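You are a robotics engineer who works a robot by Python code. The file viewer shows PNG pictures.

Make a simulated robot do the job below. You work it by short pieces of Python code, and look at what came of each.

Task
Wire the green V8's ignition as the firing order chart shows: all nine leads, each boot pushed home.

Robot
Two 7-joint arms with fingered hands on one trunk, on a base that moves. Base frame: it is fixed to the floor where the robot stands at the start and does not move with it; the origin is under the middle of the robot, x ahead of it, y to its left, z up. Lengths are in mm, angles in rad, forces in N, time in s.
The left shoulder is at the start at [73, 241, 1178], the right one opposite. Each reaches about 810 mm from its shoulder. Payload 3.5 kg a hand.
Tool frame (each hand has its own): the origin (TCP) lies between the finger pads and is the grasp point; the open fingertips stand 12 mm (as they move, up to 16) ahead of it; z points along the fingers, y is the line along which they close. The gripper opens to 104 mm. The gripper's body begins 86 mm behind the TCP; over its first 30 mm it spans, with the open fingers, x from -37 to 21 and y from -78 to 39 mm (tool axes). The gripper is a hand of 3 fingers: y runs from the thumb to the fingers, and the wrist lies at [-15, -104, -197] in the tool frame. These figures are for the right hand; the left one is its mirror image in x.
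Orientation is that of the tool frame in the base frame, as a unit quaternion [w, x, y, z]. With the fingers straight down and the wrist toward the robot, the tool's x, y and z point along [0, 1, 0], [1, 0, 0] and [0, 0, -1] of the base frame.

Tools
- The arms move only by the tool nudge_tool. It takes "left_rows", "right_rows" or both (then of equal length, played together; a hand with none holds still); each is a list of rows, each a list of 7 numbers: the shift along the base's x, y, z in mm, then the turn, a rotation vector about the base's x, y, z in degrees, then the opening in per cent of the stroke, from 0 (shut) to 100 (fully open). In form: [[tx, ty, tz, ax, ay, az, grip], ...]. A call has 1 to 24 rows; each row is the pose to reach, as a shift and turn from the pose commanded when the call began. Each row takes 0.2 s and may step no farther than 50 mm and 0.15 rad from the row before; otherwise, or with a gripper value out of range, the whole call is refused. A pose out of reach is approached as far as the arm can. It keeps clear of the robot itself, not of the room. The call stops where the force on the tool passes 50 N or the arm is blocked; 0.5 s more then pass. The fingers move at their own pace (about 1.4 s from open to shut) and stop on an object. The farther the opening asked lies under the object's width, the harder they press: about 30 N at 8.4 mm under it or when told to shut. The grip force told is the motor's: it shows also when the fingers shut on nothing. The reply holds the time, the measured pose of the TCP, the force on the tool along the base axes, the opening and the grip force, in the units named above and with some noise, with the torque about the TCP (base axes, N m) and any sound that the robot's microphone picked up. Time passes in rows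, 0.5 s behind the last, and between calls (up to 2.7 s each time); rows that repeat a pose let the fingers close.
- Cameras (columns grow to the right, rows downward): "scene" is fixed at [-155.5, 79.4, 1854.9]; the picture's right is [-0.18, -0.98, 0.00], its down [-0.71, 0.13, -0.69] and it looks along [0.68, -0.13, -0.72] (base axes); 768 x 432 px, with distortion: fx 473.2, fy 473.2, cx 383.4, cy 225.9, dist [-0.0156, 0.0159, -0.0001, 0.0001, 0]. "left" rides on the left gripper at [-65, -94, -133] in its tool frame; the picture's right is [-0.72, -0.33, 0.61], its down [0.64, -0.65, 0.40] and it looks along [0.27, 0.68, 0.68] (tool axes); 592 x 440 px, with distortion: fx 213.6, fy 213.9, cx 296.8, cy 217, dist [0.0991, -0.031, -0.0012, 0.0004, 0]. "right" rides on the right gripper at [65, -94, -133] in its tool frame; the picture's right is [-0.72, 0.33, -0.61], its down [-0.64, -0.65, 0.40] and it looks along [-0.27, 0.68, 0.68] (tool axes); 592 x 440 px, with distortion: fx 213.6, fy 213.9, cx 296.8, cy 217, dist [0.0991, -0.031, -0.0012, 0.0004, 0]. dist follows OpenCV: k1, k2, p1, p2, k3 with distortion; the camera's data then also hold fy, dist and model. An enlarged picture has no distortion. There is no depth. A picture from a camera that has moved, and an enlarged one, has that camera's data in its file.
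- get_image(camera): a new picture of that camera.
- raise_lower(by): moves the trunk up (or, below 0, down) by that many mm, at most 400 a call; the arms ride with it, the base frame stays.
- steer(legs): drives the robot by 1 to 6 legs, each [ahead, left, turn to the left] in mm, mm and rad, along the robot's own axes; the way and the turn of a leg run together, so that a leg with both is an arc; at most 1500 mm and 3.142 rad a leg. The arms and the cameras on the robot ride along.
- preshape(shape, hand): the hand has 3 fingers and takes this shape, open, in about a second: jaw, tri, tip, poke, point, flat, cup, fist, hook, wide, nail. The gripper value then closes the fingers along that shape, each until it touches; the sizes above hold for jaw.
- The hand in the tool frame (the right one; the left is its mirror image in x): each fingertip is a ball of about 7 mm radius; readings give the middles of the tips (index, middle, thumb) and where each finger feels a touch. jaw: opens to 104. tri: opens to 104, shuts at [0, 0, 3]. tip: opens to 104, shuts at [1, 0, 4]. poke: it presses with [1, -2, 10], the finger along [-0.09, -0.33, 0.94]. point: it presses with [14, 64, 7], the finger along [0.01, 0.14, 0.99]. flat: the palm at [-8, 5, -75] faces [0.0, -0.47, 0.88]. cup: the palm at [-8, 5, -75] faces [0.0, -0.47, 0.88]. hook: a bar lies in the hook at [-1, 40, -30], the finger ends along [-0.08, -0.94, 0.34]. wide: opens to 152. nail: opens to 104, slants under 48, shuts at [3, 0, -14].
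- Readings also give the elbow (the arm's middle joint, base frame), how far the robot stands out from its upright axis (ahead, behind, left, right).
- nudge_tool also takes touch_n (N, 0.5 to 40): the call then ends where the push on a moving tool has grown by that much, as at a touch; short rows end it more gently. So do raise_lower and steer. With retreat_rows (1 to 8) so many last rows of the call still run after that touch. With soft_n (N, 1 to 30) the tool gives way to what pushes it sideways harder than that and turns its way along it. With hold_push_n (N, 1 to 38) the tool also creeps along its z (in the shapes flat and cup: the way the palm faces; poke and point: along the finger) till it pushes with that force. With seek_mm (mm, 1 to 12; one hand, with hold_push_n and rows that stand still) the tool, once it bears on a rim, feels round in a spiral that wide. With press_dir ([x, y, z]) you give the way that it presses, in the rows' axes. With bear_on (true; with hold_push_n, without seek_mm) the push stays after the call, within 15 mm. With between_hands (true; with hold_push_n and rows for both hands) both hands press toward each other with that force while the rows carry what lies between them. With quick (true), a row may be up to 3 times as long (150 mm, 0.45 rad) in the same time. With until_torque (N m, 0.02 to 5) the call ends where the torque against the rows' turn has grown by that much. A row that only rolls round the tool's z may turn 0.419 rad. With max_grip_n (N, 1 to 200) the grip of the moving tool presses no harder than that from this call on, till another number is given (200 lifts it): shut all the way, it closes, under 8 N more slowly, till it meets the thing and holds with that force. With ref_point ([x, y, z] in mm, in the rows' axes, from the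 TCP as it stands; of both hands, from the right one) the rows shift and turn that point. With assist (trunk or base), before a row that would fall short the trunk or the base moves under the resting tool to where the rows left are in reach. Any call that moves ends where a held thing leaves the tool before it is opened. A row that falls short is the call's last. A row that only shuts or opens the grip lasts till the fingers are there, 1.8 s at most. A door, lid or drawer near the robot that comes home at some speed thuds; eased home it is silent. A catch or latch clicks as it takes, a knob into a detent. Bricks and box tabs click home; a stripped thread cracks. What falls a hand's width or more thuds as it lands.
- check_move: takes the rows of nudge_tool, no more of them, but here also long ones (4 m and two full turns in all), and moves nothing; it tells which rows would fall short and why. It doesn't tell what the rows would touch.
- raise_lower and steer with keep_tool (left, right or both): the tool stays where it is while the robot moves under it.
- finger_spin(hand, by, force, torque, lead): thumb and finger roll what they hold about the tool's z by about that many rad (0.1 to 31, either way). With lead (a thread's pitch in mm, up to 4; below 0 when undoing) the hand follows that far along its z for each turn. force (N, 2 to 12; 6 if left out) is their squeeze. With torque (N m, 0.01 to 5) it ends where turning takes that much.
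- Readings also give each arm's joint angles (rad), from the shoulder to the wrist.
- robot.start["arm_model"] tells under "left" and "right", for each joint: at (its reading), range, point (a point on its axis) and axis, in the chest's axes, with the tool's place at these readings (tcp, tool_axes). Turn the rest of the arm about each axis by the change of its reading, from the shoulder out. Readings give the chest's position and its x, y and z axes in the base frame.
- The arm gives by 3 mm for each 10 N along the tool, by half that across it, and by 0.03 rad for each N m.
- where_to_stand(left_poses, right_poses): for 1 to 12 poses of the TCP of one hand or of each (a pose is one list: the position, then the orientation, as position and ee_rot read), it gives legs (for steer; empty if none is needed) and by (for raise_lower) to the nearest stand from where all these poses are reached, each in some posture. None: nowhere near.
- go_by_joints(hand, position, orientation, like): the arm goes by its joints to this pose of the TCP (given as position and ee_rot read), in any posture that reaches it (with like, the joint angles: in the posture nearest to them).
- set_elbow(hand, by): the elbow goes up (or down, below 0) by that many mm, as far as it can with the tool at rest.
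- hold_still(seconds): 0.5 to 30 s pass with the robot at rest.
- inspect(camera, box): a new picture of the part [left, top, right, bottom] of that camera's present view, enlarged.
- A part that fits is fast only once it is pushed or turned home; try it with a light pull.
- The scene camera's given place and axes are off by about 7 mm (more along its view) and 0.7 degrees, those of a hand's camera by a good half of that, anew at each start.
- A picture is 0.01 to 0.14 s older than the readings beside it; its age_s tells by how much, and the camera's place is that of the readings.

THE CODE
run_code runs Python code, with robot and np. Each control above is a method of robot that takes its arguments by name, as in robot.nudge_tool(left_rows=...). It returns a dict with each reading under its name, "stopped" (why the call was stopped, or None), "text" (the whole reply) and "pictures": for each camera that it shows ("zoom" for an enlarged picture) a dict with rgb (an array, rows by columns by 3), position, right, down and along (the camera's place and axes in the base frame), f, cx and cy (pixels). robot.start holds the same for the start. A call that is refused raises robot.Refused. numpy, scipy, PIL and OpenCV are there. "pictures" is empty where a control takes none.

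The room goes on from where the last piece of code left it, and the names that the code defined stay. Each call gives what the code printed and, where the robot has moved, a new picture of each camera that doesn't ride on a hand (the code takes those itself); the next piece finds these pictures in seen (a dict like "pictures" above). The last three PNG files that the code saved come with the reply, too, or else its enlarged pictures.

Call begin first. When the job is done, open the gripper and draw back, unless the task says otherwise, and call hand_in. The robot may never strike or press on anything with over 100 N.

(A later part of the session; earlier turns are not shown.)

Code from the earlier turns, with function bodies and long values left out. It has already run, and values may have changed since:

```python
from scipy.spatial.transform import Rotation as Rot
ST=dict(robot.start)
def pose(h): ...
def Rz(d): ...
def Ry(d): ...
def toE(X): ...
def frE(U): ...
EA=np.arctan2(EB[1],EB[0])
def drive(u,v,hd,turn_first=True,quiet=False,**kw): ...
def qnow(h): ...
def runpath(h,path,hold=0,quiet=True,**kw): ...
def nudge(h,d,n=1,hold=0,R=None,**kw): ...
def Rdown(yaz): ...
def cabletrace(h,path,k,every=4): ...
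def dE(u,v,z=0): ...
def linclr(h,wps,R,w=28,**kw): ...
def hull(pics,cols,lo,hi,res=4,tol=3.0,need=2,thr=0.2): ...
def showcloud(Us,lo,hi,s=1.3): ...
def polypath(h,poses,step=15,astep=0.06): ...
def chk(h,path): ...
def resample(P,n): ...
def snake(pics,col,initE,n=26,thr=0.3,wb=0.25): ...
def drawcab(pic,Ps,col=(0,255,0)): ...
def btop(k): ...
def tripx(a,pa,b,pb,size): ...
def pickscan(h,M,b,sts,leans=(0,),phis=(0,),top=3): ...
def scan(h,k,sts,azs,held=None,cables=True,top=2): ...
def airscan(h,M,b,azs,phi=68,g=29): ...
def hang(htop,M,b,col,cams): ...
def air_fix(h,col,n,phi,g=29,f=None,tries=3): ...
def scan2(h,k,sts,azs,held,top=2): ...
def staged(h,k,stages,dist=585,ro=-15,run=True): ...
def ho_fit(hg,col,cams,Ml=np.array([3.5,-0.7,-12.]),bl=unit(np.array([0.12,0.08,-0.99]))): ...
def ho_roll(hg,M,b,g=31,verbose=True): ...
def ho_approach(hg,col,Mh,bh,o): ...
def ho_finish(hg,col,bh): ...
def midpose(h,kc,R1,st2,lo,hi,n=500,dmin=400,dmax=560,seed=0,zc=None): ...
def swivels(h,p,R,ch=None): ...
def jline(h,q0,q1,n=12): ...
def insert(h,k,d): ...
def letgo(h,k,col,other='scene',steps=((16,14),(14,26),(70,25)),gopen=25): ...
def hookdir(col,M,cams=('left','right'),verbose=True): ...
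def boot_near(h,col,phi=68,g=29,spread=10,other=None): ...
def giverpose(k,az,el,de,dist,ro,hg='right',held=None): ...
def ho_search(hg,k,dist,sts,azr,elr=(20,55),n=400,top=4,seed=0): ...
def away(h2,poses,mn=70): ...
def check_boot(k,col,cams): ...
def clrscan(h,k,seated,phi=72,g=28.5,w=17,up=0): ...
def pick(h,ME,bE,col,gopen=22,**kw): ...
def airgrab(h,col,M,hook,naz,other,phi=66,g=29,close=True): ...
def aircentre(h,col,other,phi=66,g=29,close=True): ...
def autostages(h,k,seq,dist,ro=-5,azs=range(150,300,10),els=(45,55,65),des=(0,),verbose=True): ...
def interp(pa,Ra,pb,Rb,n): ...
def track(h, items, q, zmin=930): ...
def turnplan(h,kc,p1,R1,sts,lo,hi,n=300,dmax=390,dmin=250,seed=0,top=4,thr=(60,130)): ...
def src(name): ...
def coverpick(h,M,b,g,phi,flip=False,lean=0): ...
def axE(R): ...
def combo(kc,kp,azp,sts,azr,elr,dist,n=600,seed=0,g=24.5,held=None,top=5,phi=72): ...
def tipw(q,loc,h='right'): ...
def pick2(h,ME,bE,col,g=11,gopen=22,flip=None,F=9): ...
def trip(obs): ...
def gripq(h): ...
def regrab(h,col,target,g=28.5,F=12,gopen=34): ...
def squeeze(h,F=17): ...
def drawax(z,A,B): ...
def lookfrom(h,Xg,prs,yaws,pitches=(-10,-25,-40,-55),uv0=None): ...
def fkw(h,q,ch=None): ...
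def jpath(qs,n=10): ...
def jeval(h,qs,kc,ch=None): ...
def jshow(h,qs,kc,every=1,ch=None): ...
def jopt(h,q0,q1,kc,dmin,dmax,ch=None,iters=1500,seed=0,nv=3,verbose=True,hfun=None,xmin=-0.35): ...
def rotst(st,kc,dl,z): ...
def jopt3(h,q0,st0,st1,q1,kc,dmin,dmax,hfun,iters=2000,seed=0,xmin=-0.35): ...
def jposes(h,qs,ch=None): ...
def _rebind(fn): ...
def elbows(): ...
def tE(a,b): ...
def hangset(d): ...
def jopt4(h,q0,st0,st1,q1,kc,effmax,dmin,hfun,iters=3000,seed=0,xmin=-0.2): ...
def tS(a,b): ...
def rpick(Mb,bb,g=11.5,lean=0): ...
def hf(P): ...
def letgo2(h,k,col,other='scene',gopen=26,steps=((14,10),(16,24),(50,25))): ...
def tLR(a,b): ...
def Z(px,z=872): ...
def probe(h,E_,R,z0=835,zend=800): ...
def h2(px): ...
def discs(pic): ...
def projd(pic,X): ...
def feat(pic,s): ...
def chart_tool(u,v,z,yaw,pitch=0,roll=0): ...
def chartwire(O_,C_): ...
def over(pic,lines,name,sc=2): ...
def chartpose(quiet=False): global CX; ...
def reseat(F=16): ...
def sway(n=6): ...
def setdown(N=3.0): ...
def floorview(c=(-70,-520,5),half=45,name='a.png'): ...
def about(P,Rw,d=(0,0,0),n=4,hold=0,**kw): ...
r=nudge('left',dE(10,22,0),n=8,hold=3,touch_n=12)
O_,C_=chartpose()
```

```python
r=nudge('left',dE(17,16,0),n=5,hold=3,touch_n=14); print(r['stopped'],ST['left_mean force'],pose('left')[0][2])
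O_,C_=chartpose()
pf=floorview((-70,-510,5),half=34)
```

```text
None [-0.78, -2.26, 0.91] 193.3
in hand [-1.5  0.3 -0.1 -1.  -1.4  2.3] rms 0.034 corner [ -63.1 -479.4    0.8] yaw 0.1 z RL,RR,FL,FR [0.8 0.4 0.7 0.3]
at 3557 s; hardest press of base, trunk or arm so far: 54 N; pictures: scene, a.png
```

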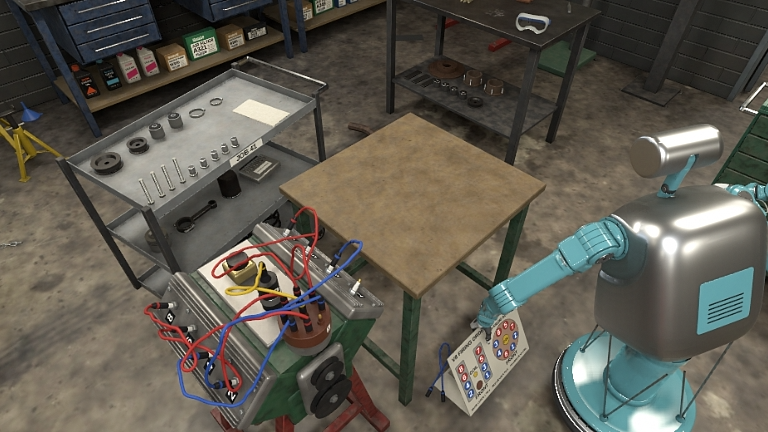

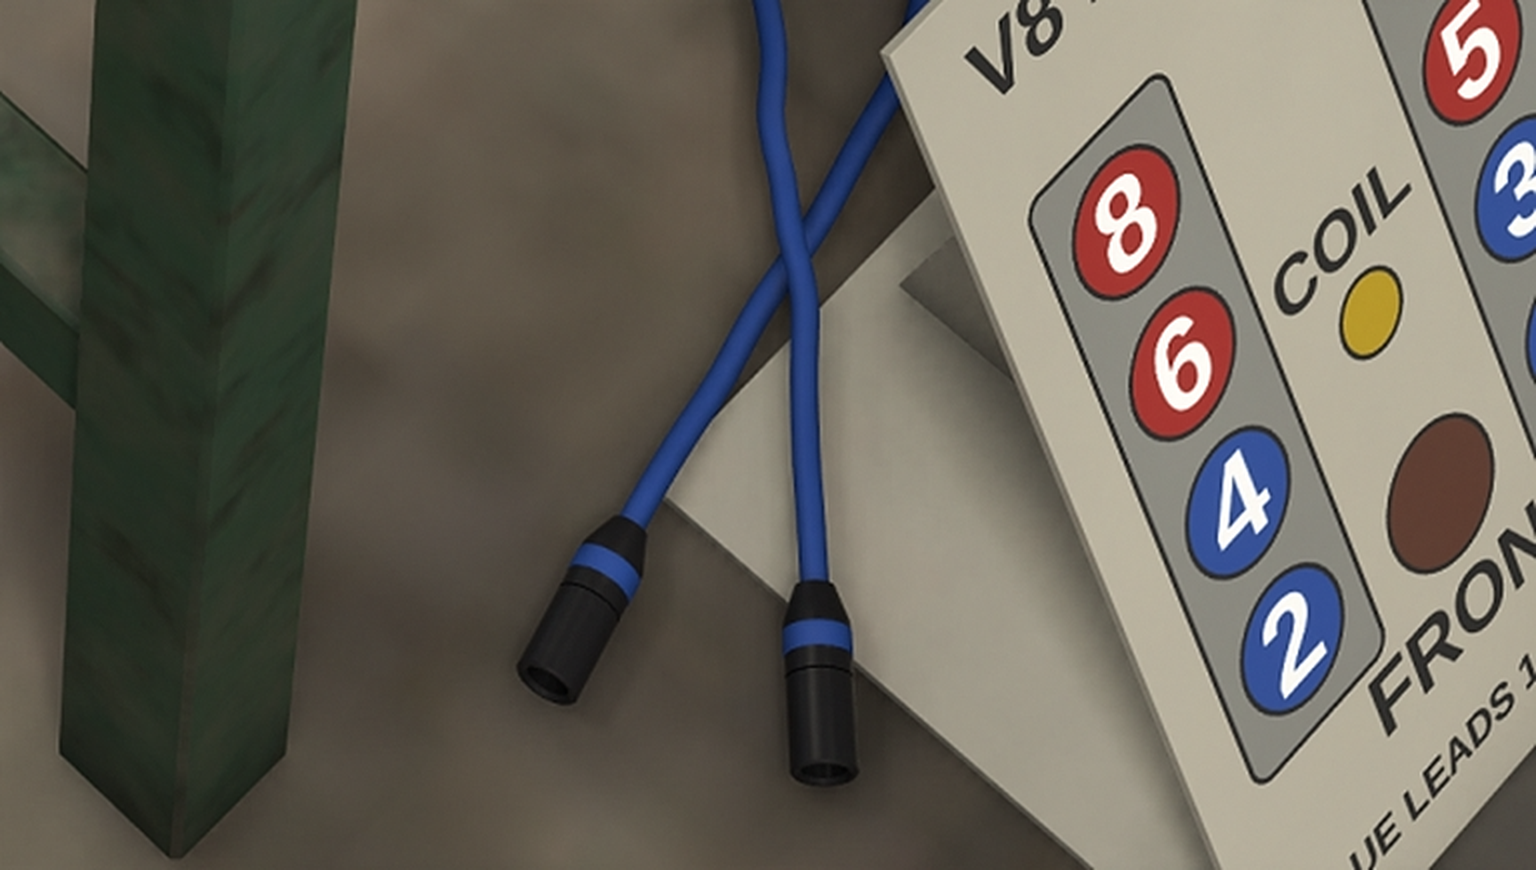

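```python
r=nudge('left',dE(22,3,0),n=4,hold=3,touch_n=14); print(r['stopped'],ST['left_mean force'],pose('left')[0][2])
O_,C_=chartpose()
pf=floorview((-55,-510,5),half=36)
```

```text
stopped in row 4 (left hand): the force on the tool changed by as much as was asked; the commanded pose now lies on the row's line, as far along as the tool got [-0.78, -2.26, 0.91] 195.6
in hand [ 1.   0.1 -0.6 -0.6 -1.6  1.1] rms 0.034 corner [ -61.4 -478.9    0.4] yaw 0.7 z RL,RR,FL,FR [0.4 0.3 9.7 9.6]
at 3558 s; hardest press of base, trunk or arm so far: 54 N; pictures: scene, a.png
```

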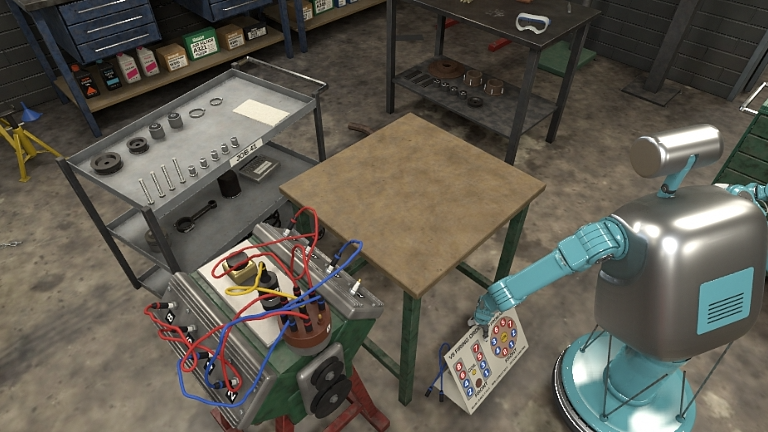

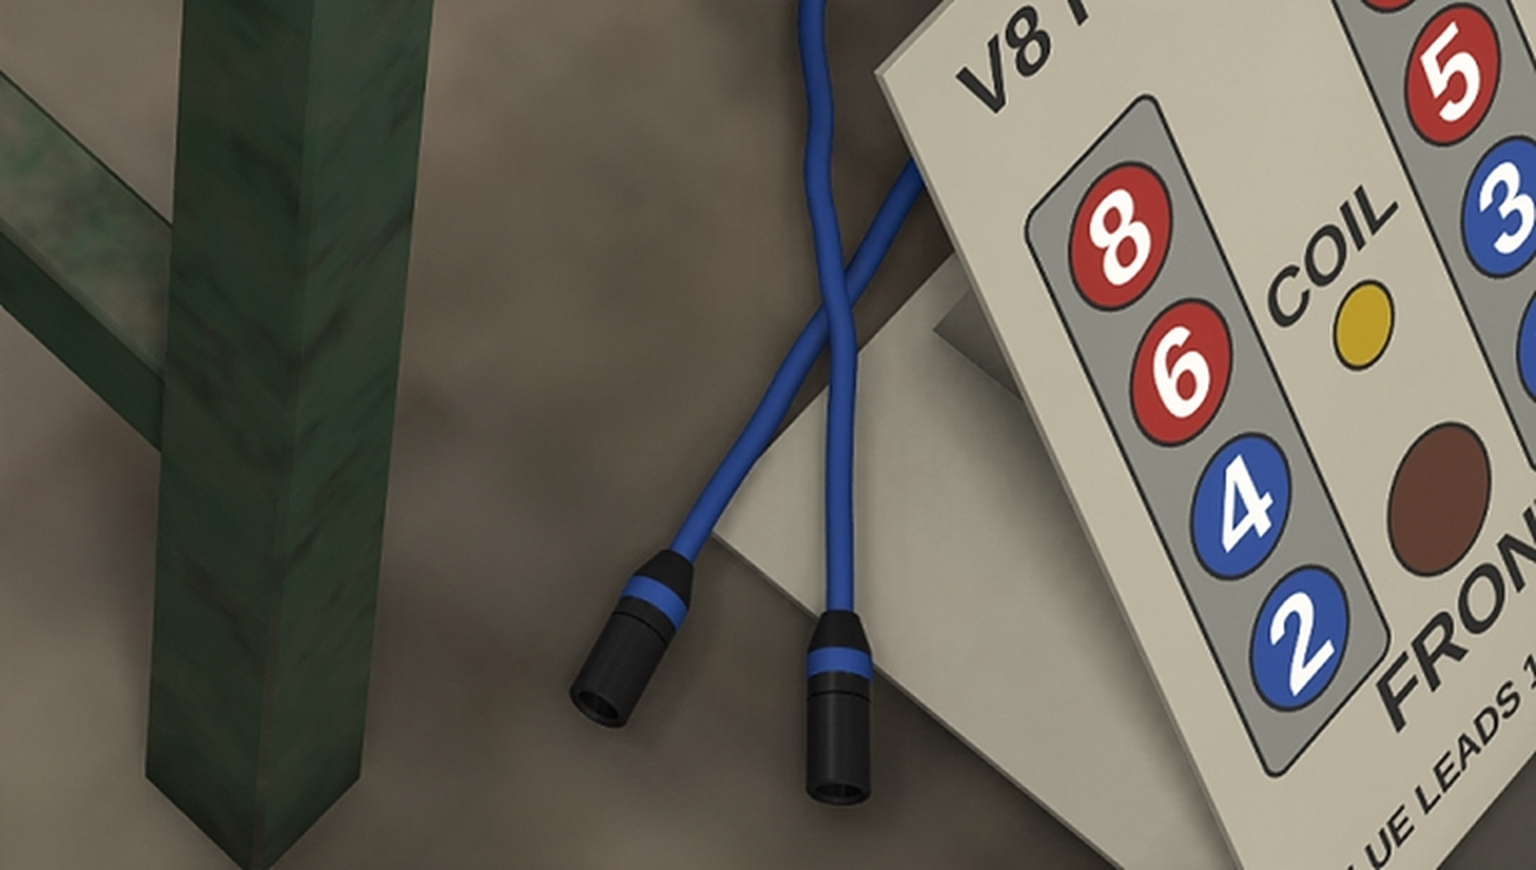

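```python
about(O_,Rot.from_rotvec(np.radians(-2.6)*C_[:,1]).as_matrix(),hold=3); print(ST['left_mean force'],pose('left')[0][2])
def load(N=1.5,tol=0.7):
    for i in range(8):
        nudge('left',[0,0,0],n=1,hold=3); f=ST['left_mean force'][2]+2.6
        if abs(f-N)<tol: break
        nudge('left',[0,0,float(np.clip((f-N)*0.35,-1,2))],n=1)
    print('load',round(f,1),ST['left_mean force'],pose('left')[0][2])
load(1.5); O_,C_=chartpose()
r=nudge('left',dE(18,3,0),n=4,hold=3,touch_n=14); print(r['stopped'],ST['left_mean force'],pose('left')[0][2])
O_,C_=chartpose()
pf=floorview((-55,-510,5),half=36)
```

```text
[2.22, 1.8, 2.89] 192.7
load 1.0 [0.43, 0.3, -1.57] 195.0
in hand [ 0.1 -0.  -0.4 -0.4  0.   1.9] rms 0.036 corner [ -56.8 -477.9    3. ] yaw 0.6 z RL,RR,FL,FR [3.  2.5 0.8 0.3]
None [-0.08, -0.19, -2.47] 193.6
in hand [ 0.3 -0.3 -1.8 -0.9 -0.8  1.6] rms 0.038 corner [ -45.  -472.8    2.2] yaw 2.1 z RL,RR,FL,FR [ 2.2  1.8  0.1 -0.3]
at 3565 s; hardest press of base, trunk or arm so far: 54 N; pictures: scene, a.png
```

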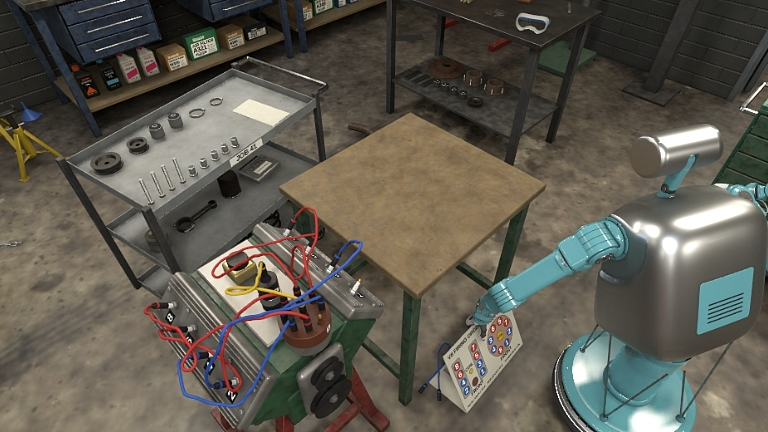

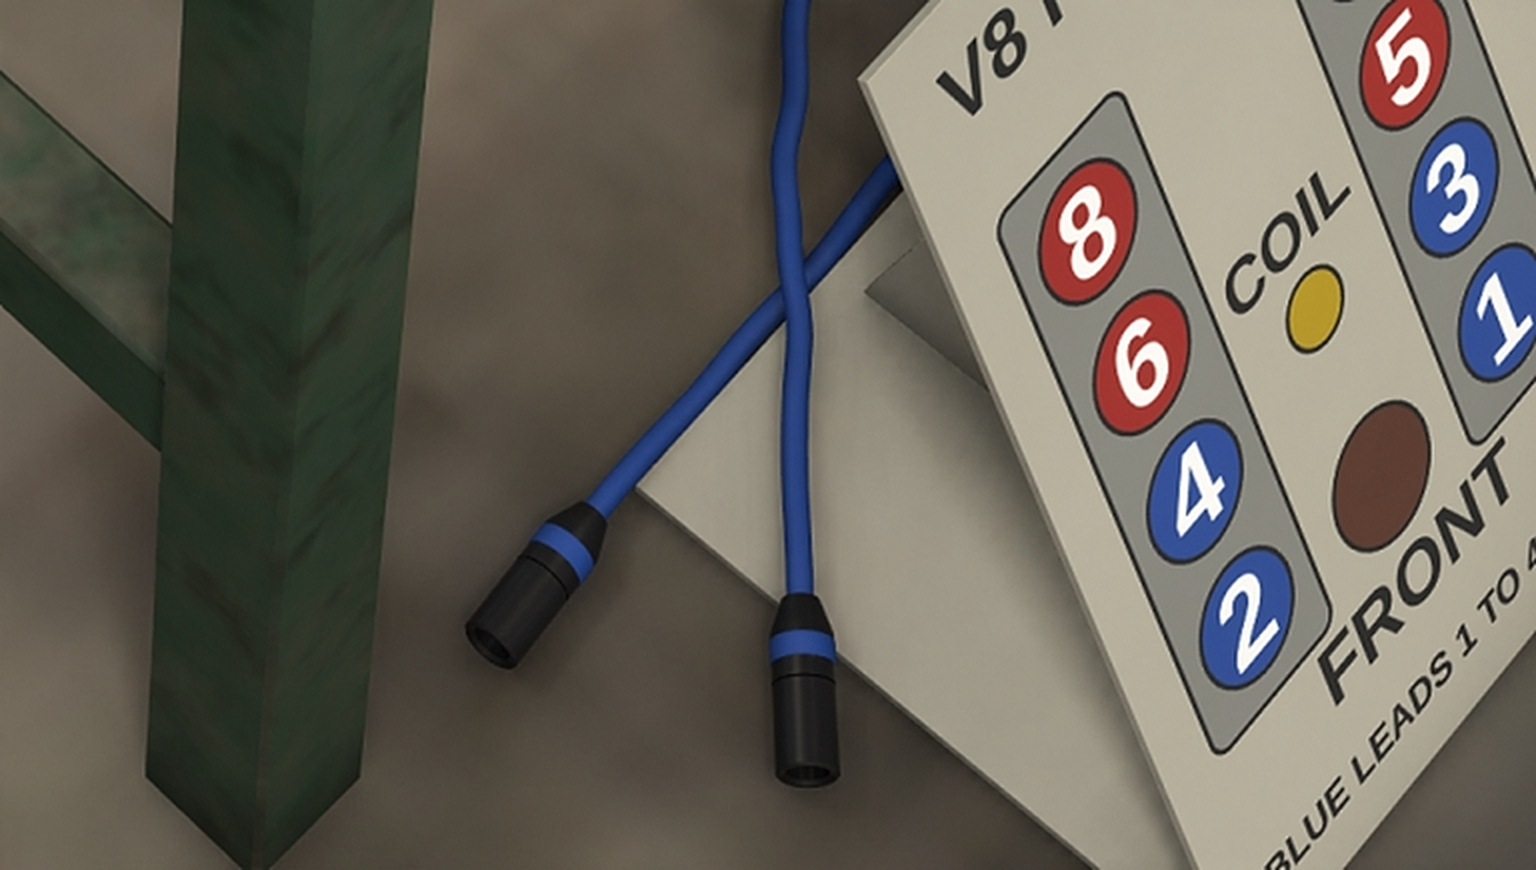

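```python
Pf=O_+C_@[-192,-208,0]
about(Pf,Rot.from_rotvec(np.radians(-12)*C_[:,1]).as_matrix(),d=dE(14,-18,6),n=14,hold=2,touch_n=12); print(ST['stopped'],ST['left_mean force'])
O_,C_=chartpose()
pf=floorview((-55,-520,25),half=42)
```

```text
None [-0.15, 0.24, -3.21]
in hand [ 0.7  0.9 -1.4 -1.  -0.6  1.7] rms 0.039 corner [ -33.8 -488.2   52.2] yaw 0.9 z RL,RR,FL,FR [52.2 41.9 11.7  1.4]
at 3569 s; hardest press of base, trunk or arm so far: 54 N; pictures: scene, a.png
```

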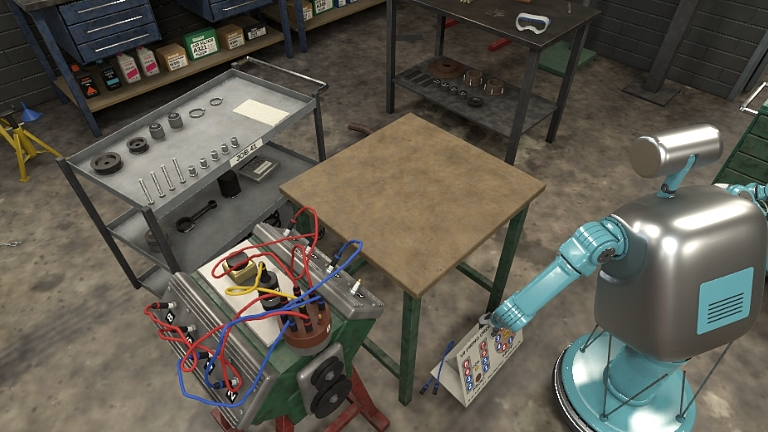

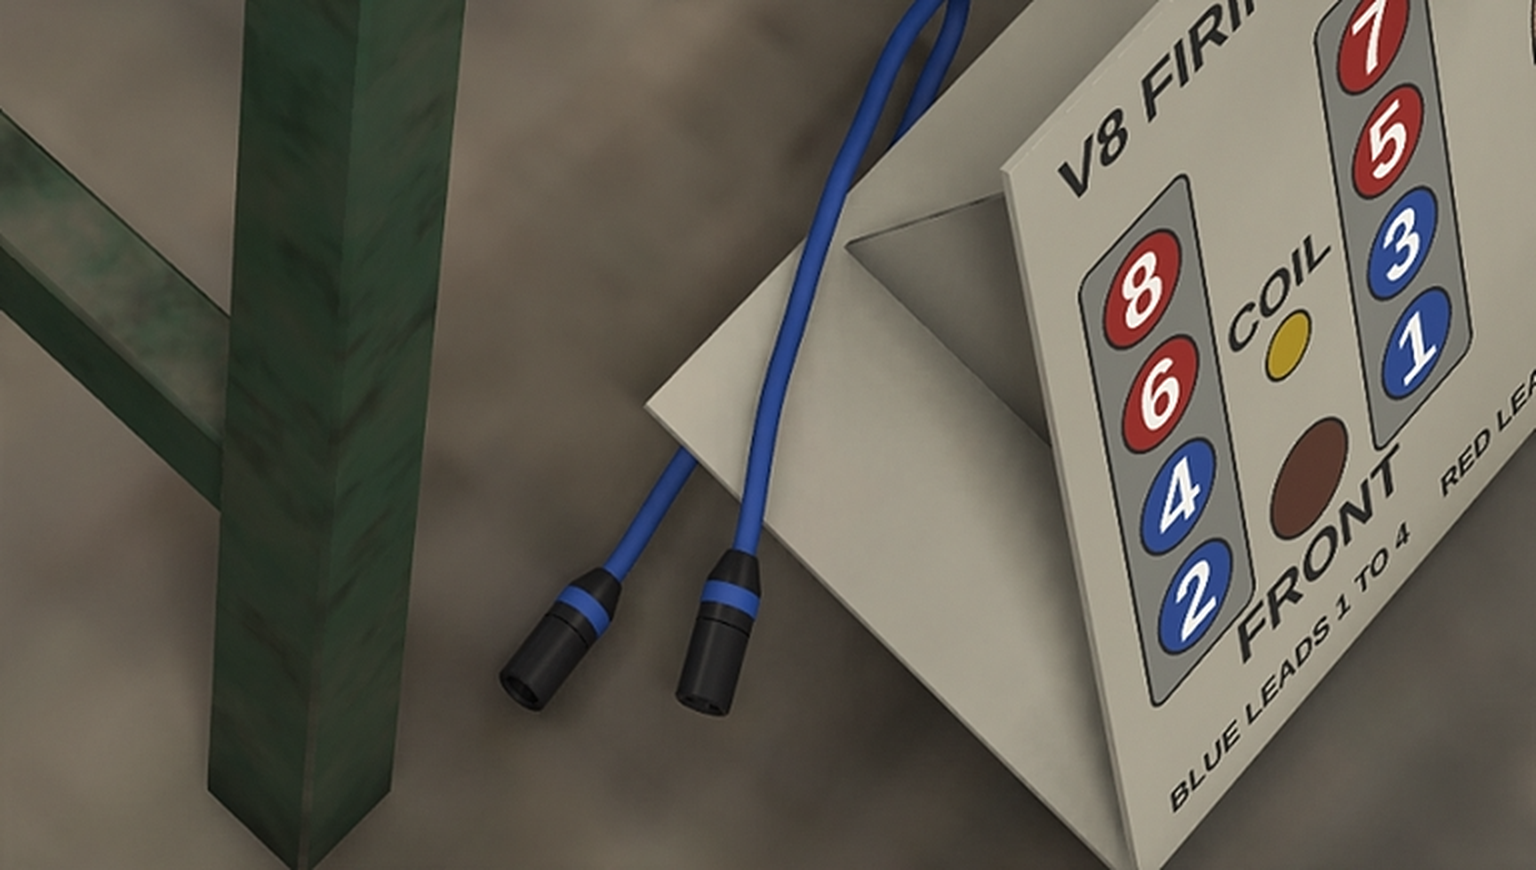

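```python
r=nudge('left',dE(22,-42,0),n=6,hold=2,touch_n=12); print(r['stopped'],ST['left_mean force'])
O_,C_=chartpose()
pf=floorview((-30,-560,25),half=48)
```

```text
stopped in row 4 (left hand): the force on the tool changed by as much as was asked; the commanded pose now lies on the row's line, as far along as the tool got [-0.15, 0.24, -3.21]
in hand [ 2.7  2.  -3.9  1.8 -1.9  1.8] rms 0.046 corner [ -43.7 -488.3   57.1] yaw 2.9 z RL,RR,FL,FR [57.1 30.4 25.7 -1. ]
at 3570 s; hardest press of base, trunk or arm so far: 54 N; pictures: scene, a.png
```

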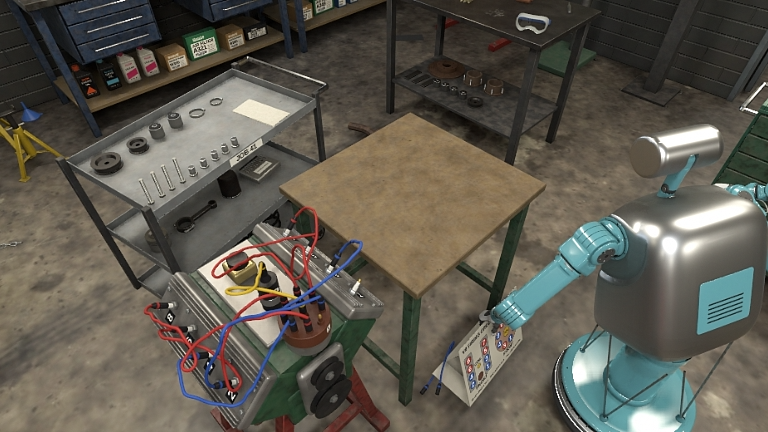

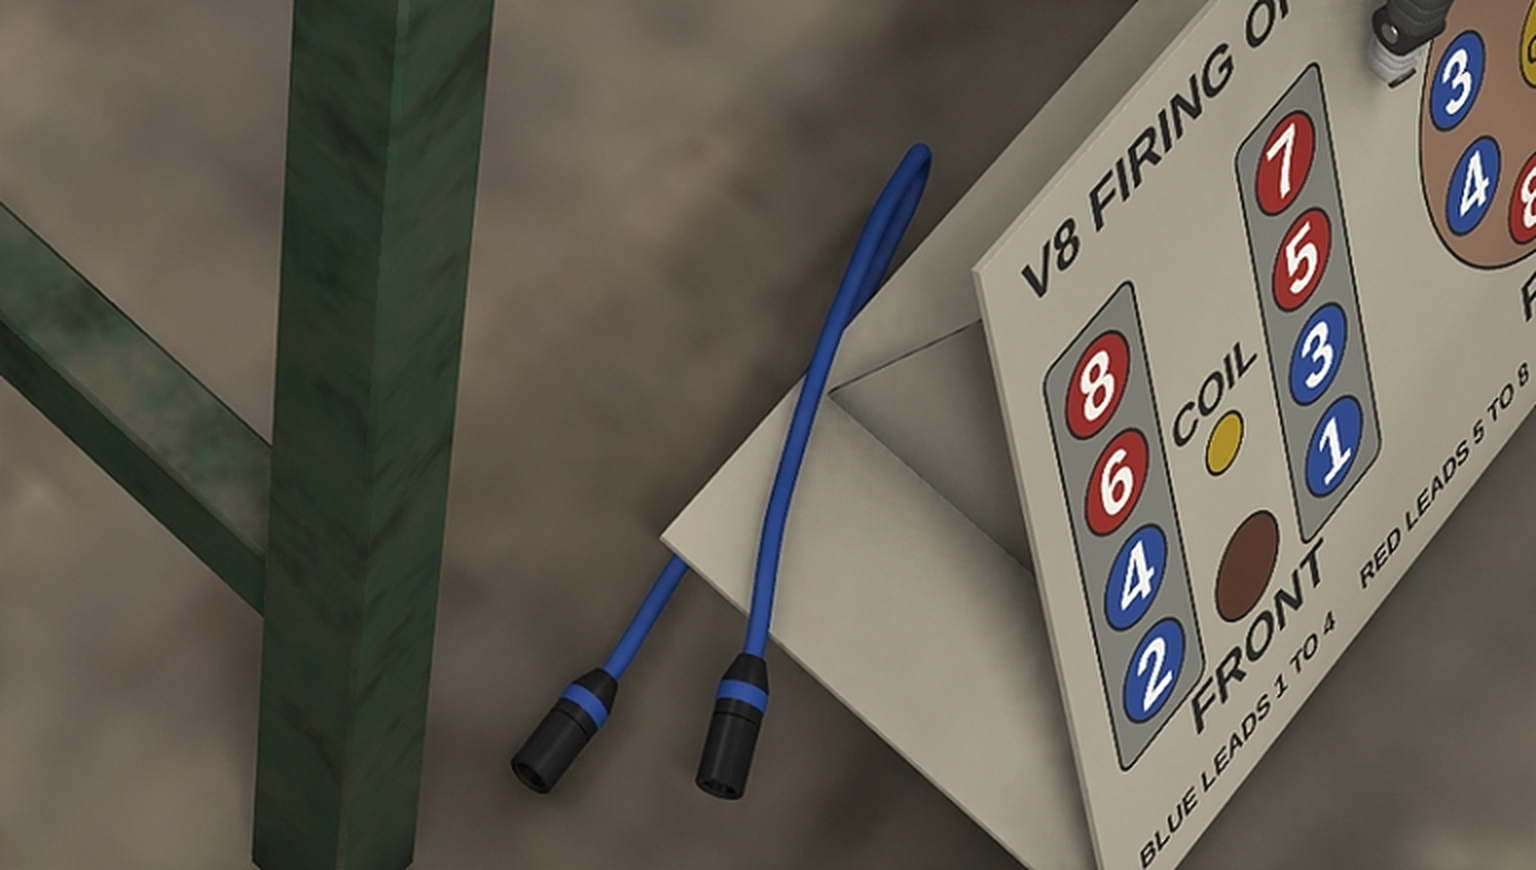

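```python
r=nudge('left',dE(0,0,14),n=7,hold=2); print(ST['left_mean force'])
O_,C_=chartpose()
def chart_move(u,v,z,yaw,pitch,roll,step=5,astep=0.012,**kw):
    O_,C_=chartpose(quiet=True); p,R=pose('left')
    C1=Rz(yaw+np.degrees(EA))@Ry(pitch)@Rot.from_euler('x',roll,degrees=True).as_matrix(); O1=frE([u,v,z])
    w=Rot.from_matrix(C1@C_.T).as_rotvec(); n=int(max(np.linalg.norm(O1-O_)/step,np.linalg.norm(w)/astep,2))+1
    path=[]
    for i in range(1,n+1):
        s=i/n; s=s*s*(3-2*s)*0.5+s*0.5; Q=Rot.from_rotvec(w*s).as_matrix(); path.append((O_+(O1-O_)*s+Q@(p-O_),Q@R))
    return runpath('left',path,hold=2,**kw)
print(src('runpath'))
```

```text
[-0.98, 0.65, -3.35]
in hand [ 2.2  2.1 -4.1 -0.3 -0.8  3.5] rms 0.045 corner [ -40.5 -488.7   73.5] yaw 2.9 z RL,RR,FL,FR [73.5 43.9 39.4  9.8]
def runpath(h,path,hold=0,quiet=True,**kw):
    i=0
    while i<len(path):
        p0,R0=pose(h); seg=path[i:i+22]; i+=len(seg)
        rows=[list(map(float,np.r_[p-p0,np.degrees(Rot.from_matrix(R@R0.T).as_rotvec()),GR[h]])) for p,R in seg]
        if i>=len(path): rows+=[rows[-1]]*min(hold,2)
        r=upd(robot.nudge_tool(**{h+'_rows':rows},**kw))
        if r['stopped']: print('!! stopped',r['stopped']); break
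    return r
at 3572 s; hardest press of base, trunk or arm so far: 54 N; pictures: scene
```

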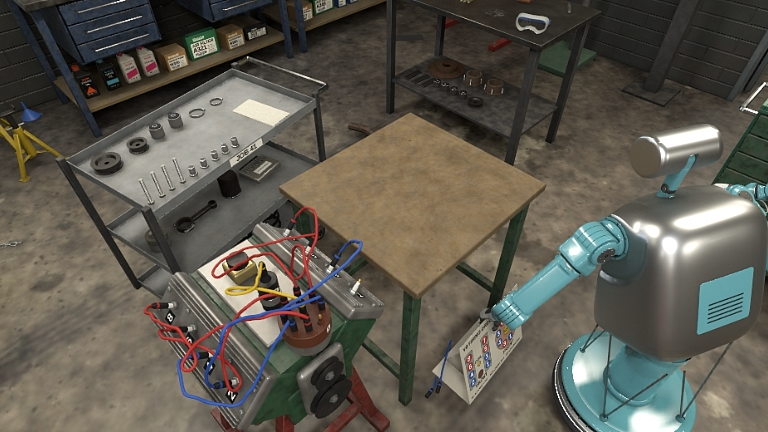

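```python
chart_move(-45,-500,132,3,-18,8)
O_,C_=chartpose(); print(ST['left_mean force'],ST['left_fingertips'])
pf=floorview((-40,-540,70),half=55)
```

```text
in hand [ 2.7  3.1 -6.8  0.4  0.3  2.2] rms 0.055 corner [ -57.  -493.4  135.8] yaw 4.9 z RL,RR,FL,FR [135.8  72.3  77.   13.6]
[-0.36, 0.27, -3.02] [[-9.3, 7.0, 4.1], [9.4, 5.7, 4.1], [0.3, -7.3, 2.1]]
at 3575 s; hardest press of base, trunk or arm so far: 54 N; pictures: scene, a.png
```

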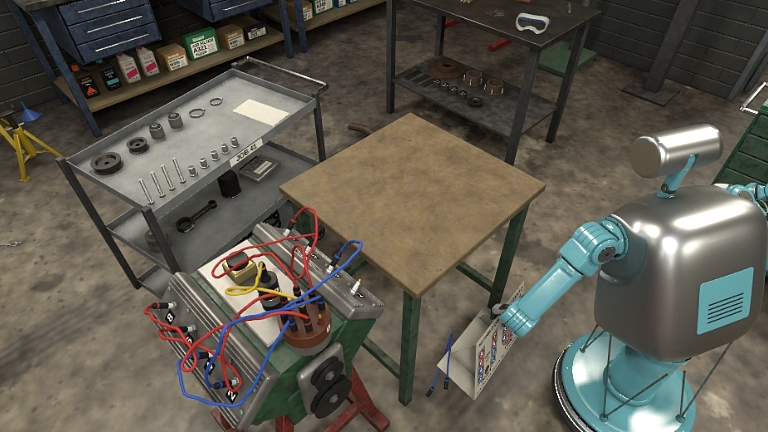

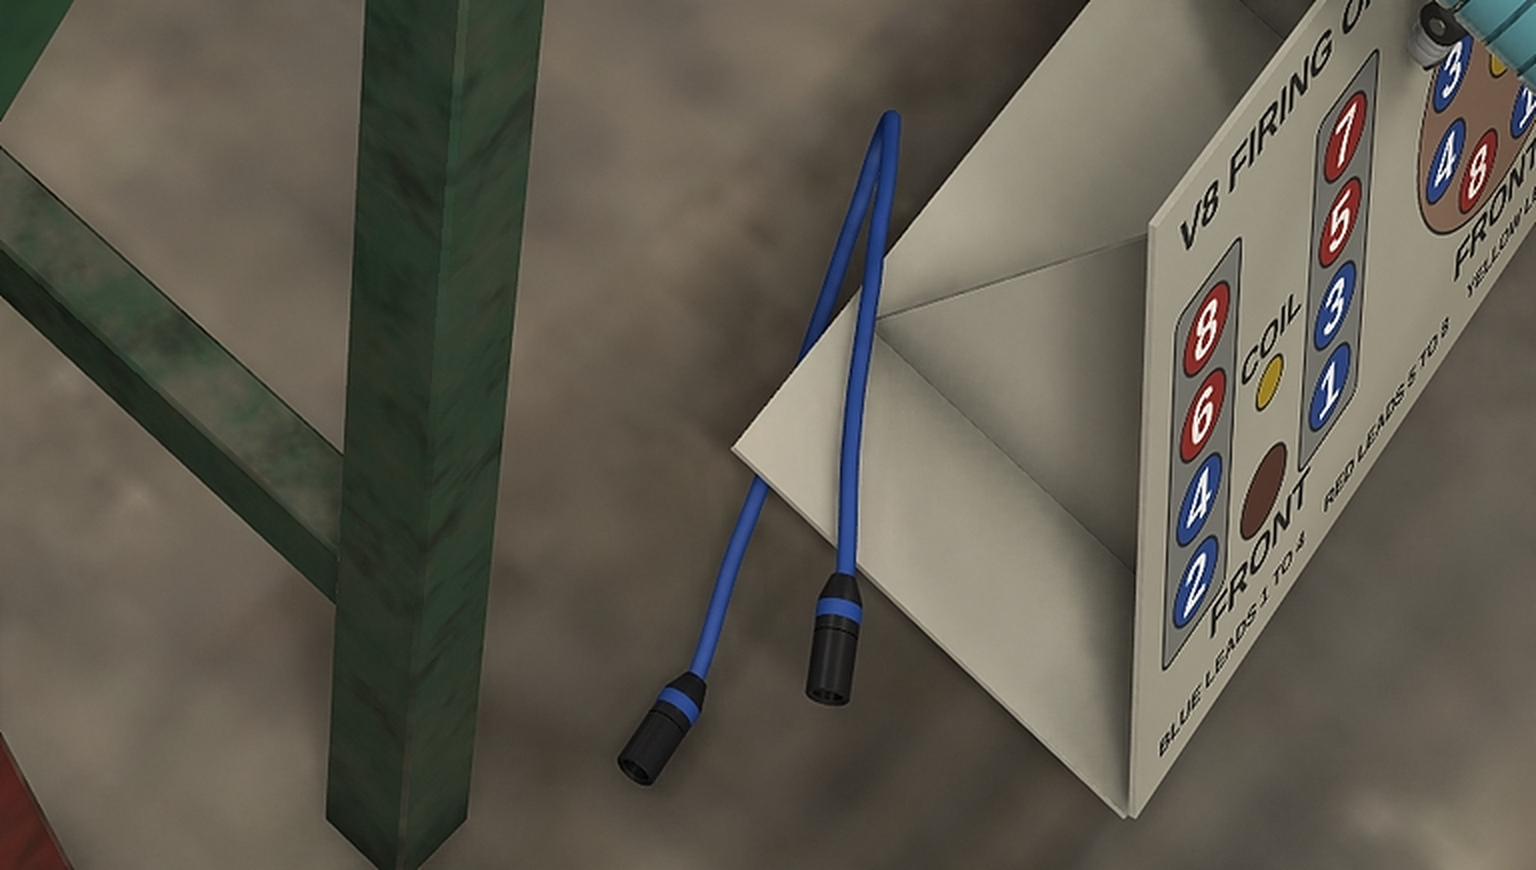

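```python
chart_move(-60,-500,225,4,-22,12)
O_,C_=chartpose(); print(ST['left_mean force'],ST['left_fingertips']); elbows()
pf=floorview((-50,-540,140),half=60)
```

```text
in hand [ 3.4  3.4 -7.1  1.5 -0.4  3.1] rms 0.056 corner [ -63.1 -497.5  224.7] yaw 4.6 z RL,RR,FL,FR [224.7 141.4 155.   71.7]
[-0.21, 0.43, -3.21] [[-7.9, 7.8, 4.2], [9.4, 5.7, 4.1], [0.0, -6.9, 3.7]]
elbows [-285. -523.  677.] [ -807. -1190.   738.]
at 3580 s; hardest press of base, trunk or arm so far: 54 N; pictures: scene, a.png
```

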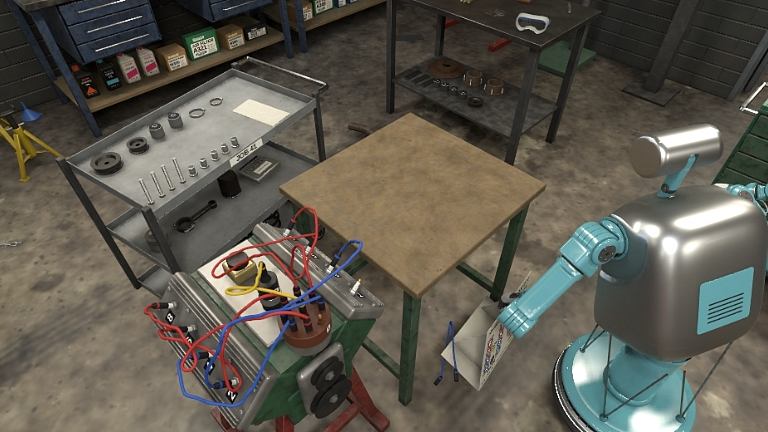

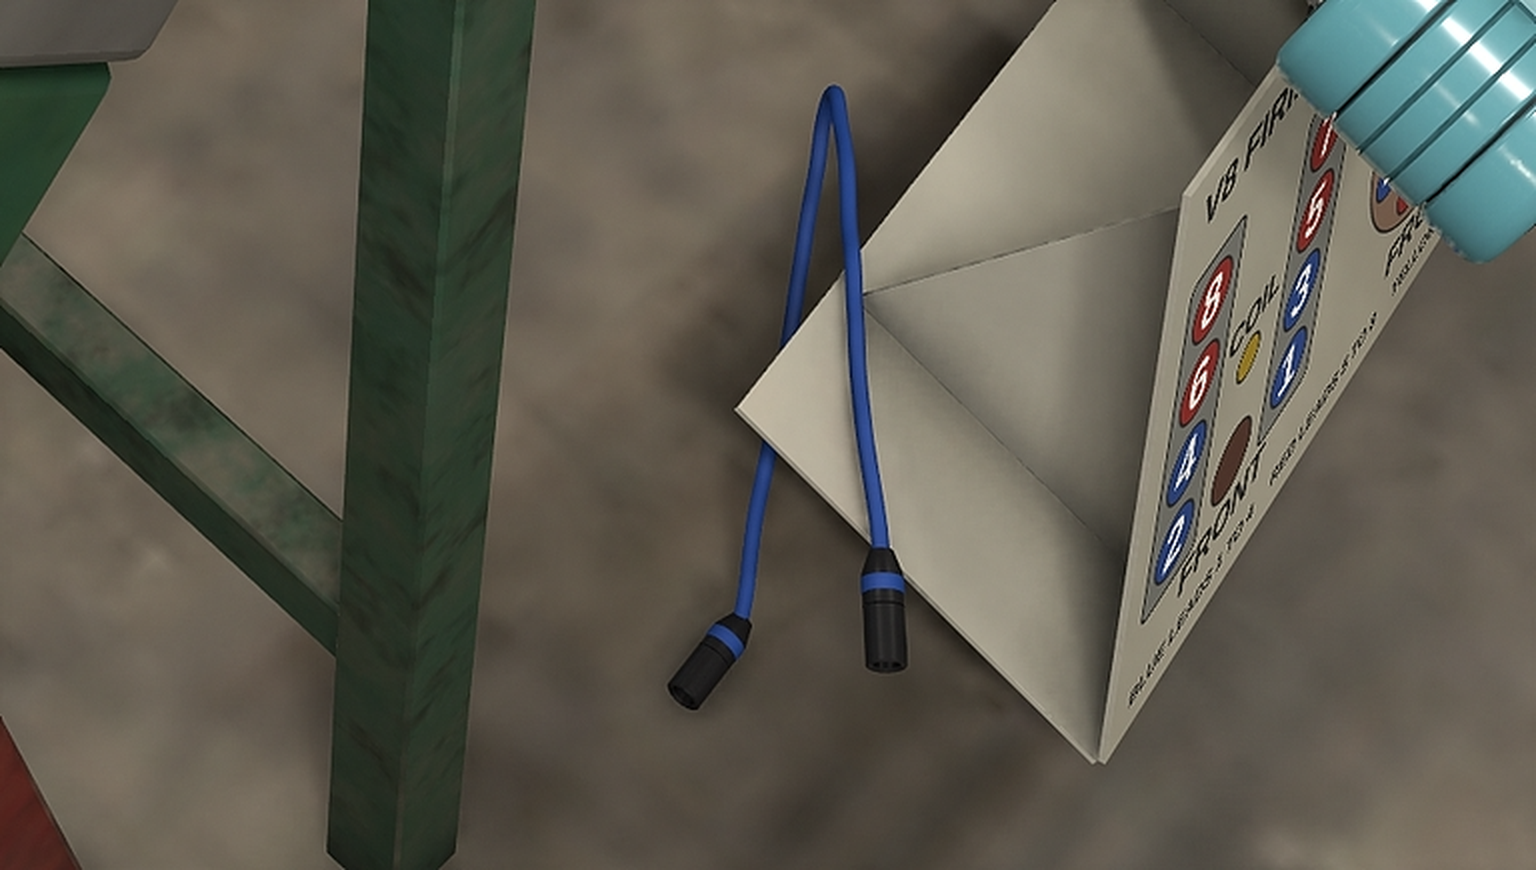

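```python
chart_move(-63,-500,218,4,-42,6,astep=0.015)
O_,C_=chartpose(); print(ST['left_mean force'],ST['left_fingertips'],qnow('left')); elbows()
pf=floorview((-70,-540,140),half=60)
```

```text
in hand [ 5.1  4.9 -9.7  2.2 -1.7  3.7] rms 0.068 corner [ -78.7 -492.6  215.9] yaw 6.3 z RL,RR,FL,FR [215.9 177.4  91.9  53.4]
[-1.32, 0.97, -2.85] [[-8.4, 5.5, 4.5], [7.8, 3.9, 4.6], [1.4, -7.4, 2.7]] [ 0.122  0.663 -1.093  1.627 -1.028 -1.271  2.166]
elbows [-348. -542.  655.] [ -808. -1192.   738.]
at 3586 s; hardest press of base, trunk or arm so far: 54 N; pictures: scene, a.png
```

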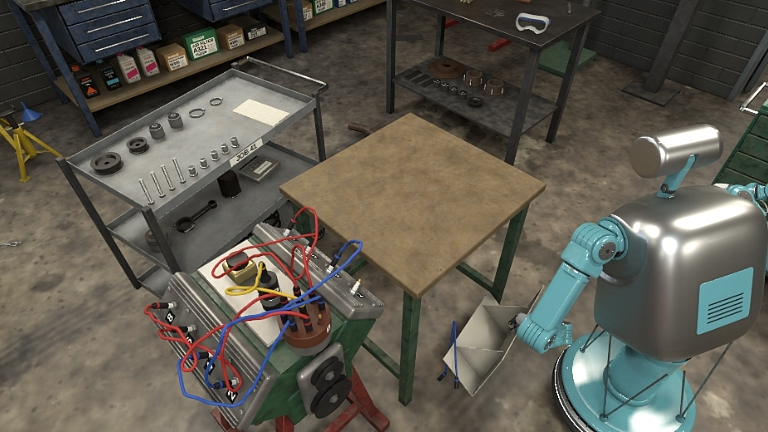

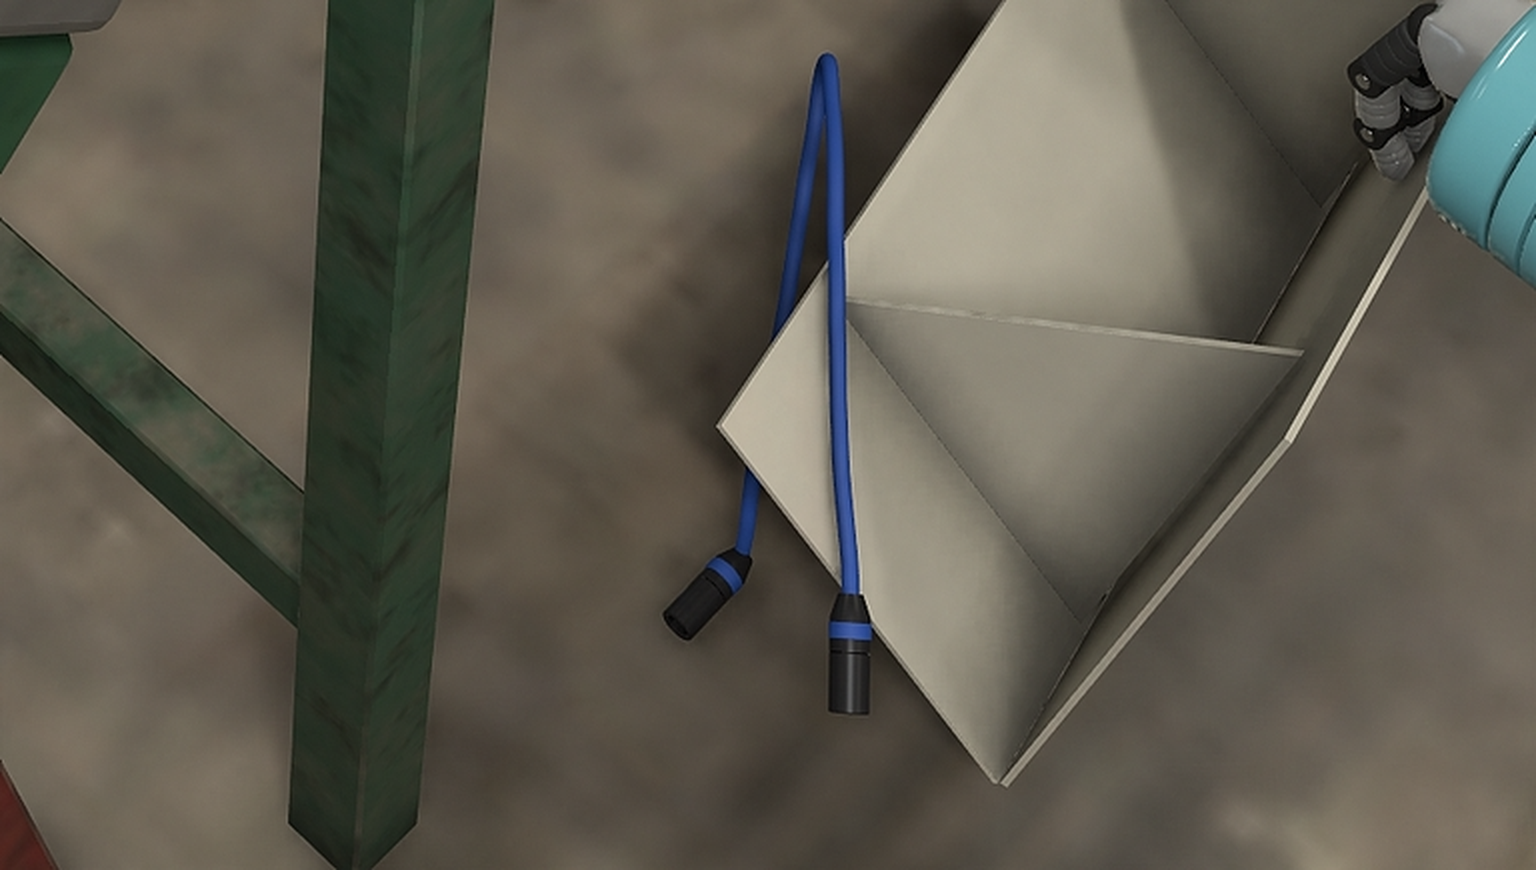

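```python
drive(-700,-890,-25,touch_n=20)
O_,C_=chartpose(); print(ST['left_mean force'],ST['left_fingertips'])
pf=floorview(toE(O_)+[5,-45,-75],half=60)
```

```text
stance [-698.611 -886.261  -25.321] stop None t 3588.4 [('left_touch', [[-6.8, -1.0, 4.1], [9.1, 2.0, 5.2], [2.2, -2.4, 3.0]]), ('hardest press of base, trunk or arm so far', '54 N'), ('stops so far', '2, the hardest at 52 N')]
in hand [ 4.8 -2.7  8.4  1.1 -0.7  4.2] rms 0.051 corner [ -87.5 -585.1  201.1] yaw -9.9 z RL,RR,FL,FR [201.1 189.1  77.9  65.8]
[-1.32, 0.97, -2.85] [[-8.0, 2.9, 3.6], [7.6, 6.0, 4.9], [2.9, -7.8, 2.5]]
at 3589 s; hardest press of base, trunk or arm so far: 54 N; pictures: scene, a.png
```

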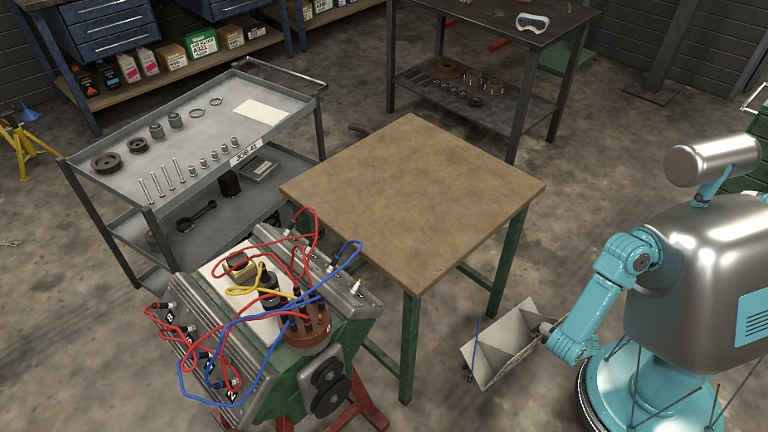

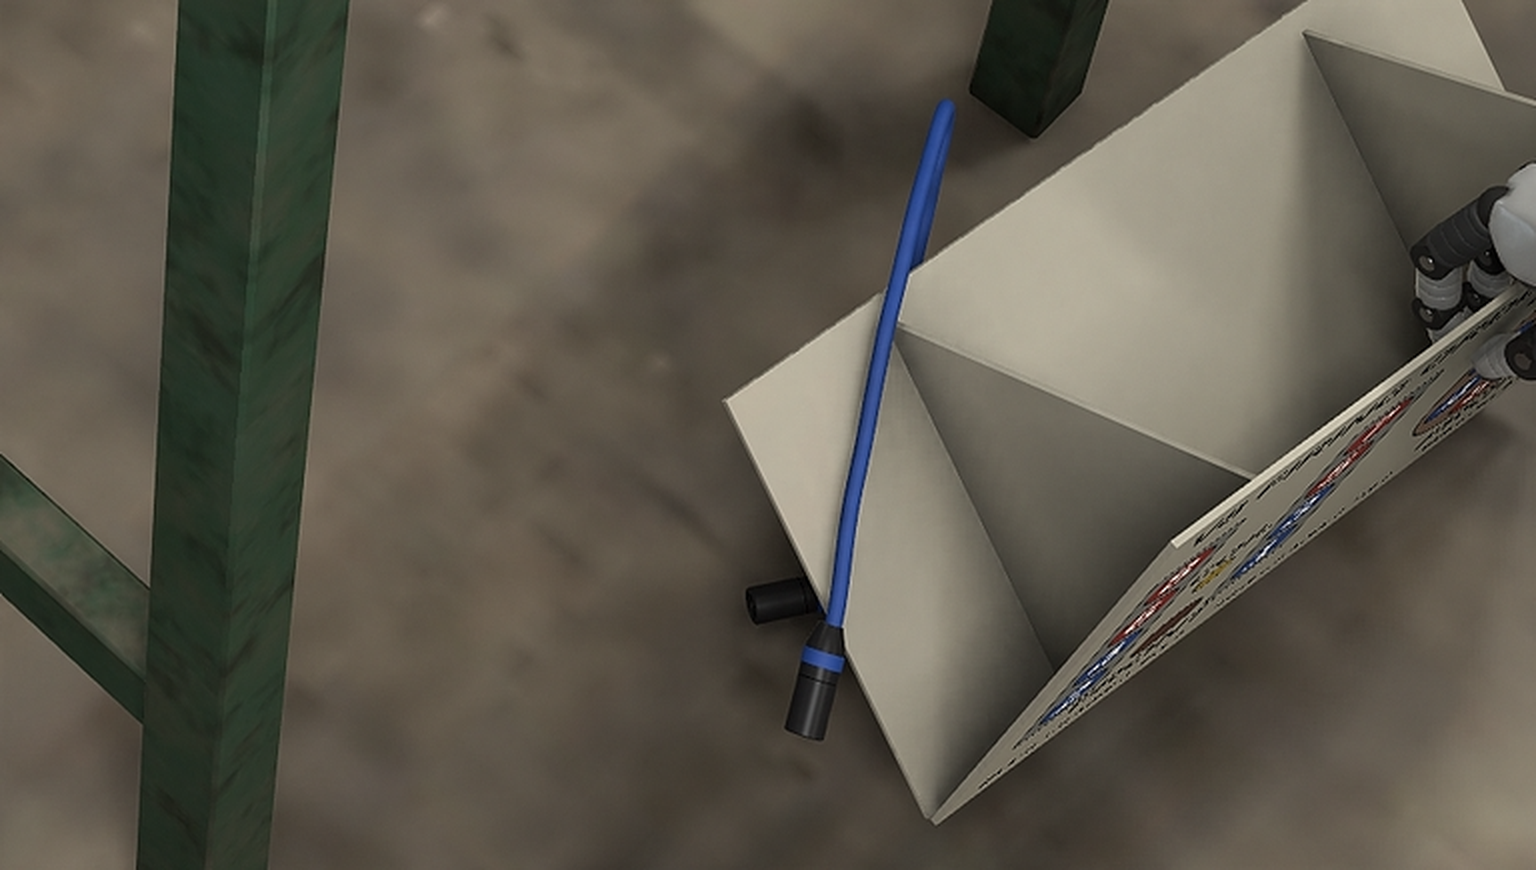

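```python
sway(8)
O_,C_=chartpose(); print(ST['left_mean force'],ST['left_fingertips'])
pf=floorview(toE(O_)+[5,-45,-75],half=60)
```

```text
sway [4.6, 6.5, 6.5, 6.5, 6.5, 4.4, 4.4, 4.4] 15.5
in hand [ 5.  -3.2  3.2  0.  -0.6  4.1] rms 0.052 corner [-103.9 -571.2  194.8] yaw -3.7 z RL,RR,FL,FR [194.8 194.5  71.7  71.4]
[-0.08, -0.28, -2.87] [[-8.8, 4.1, 3.9], [9.2, 5.5, 5.3], [0.7, -7.6, 2.6]]
at 3596 s; hardest press of base, trunk or arm so far: 54 N; pictures: scene, a.png
```

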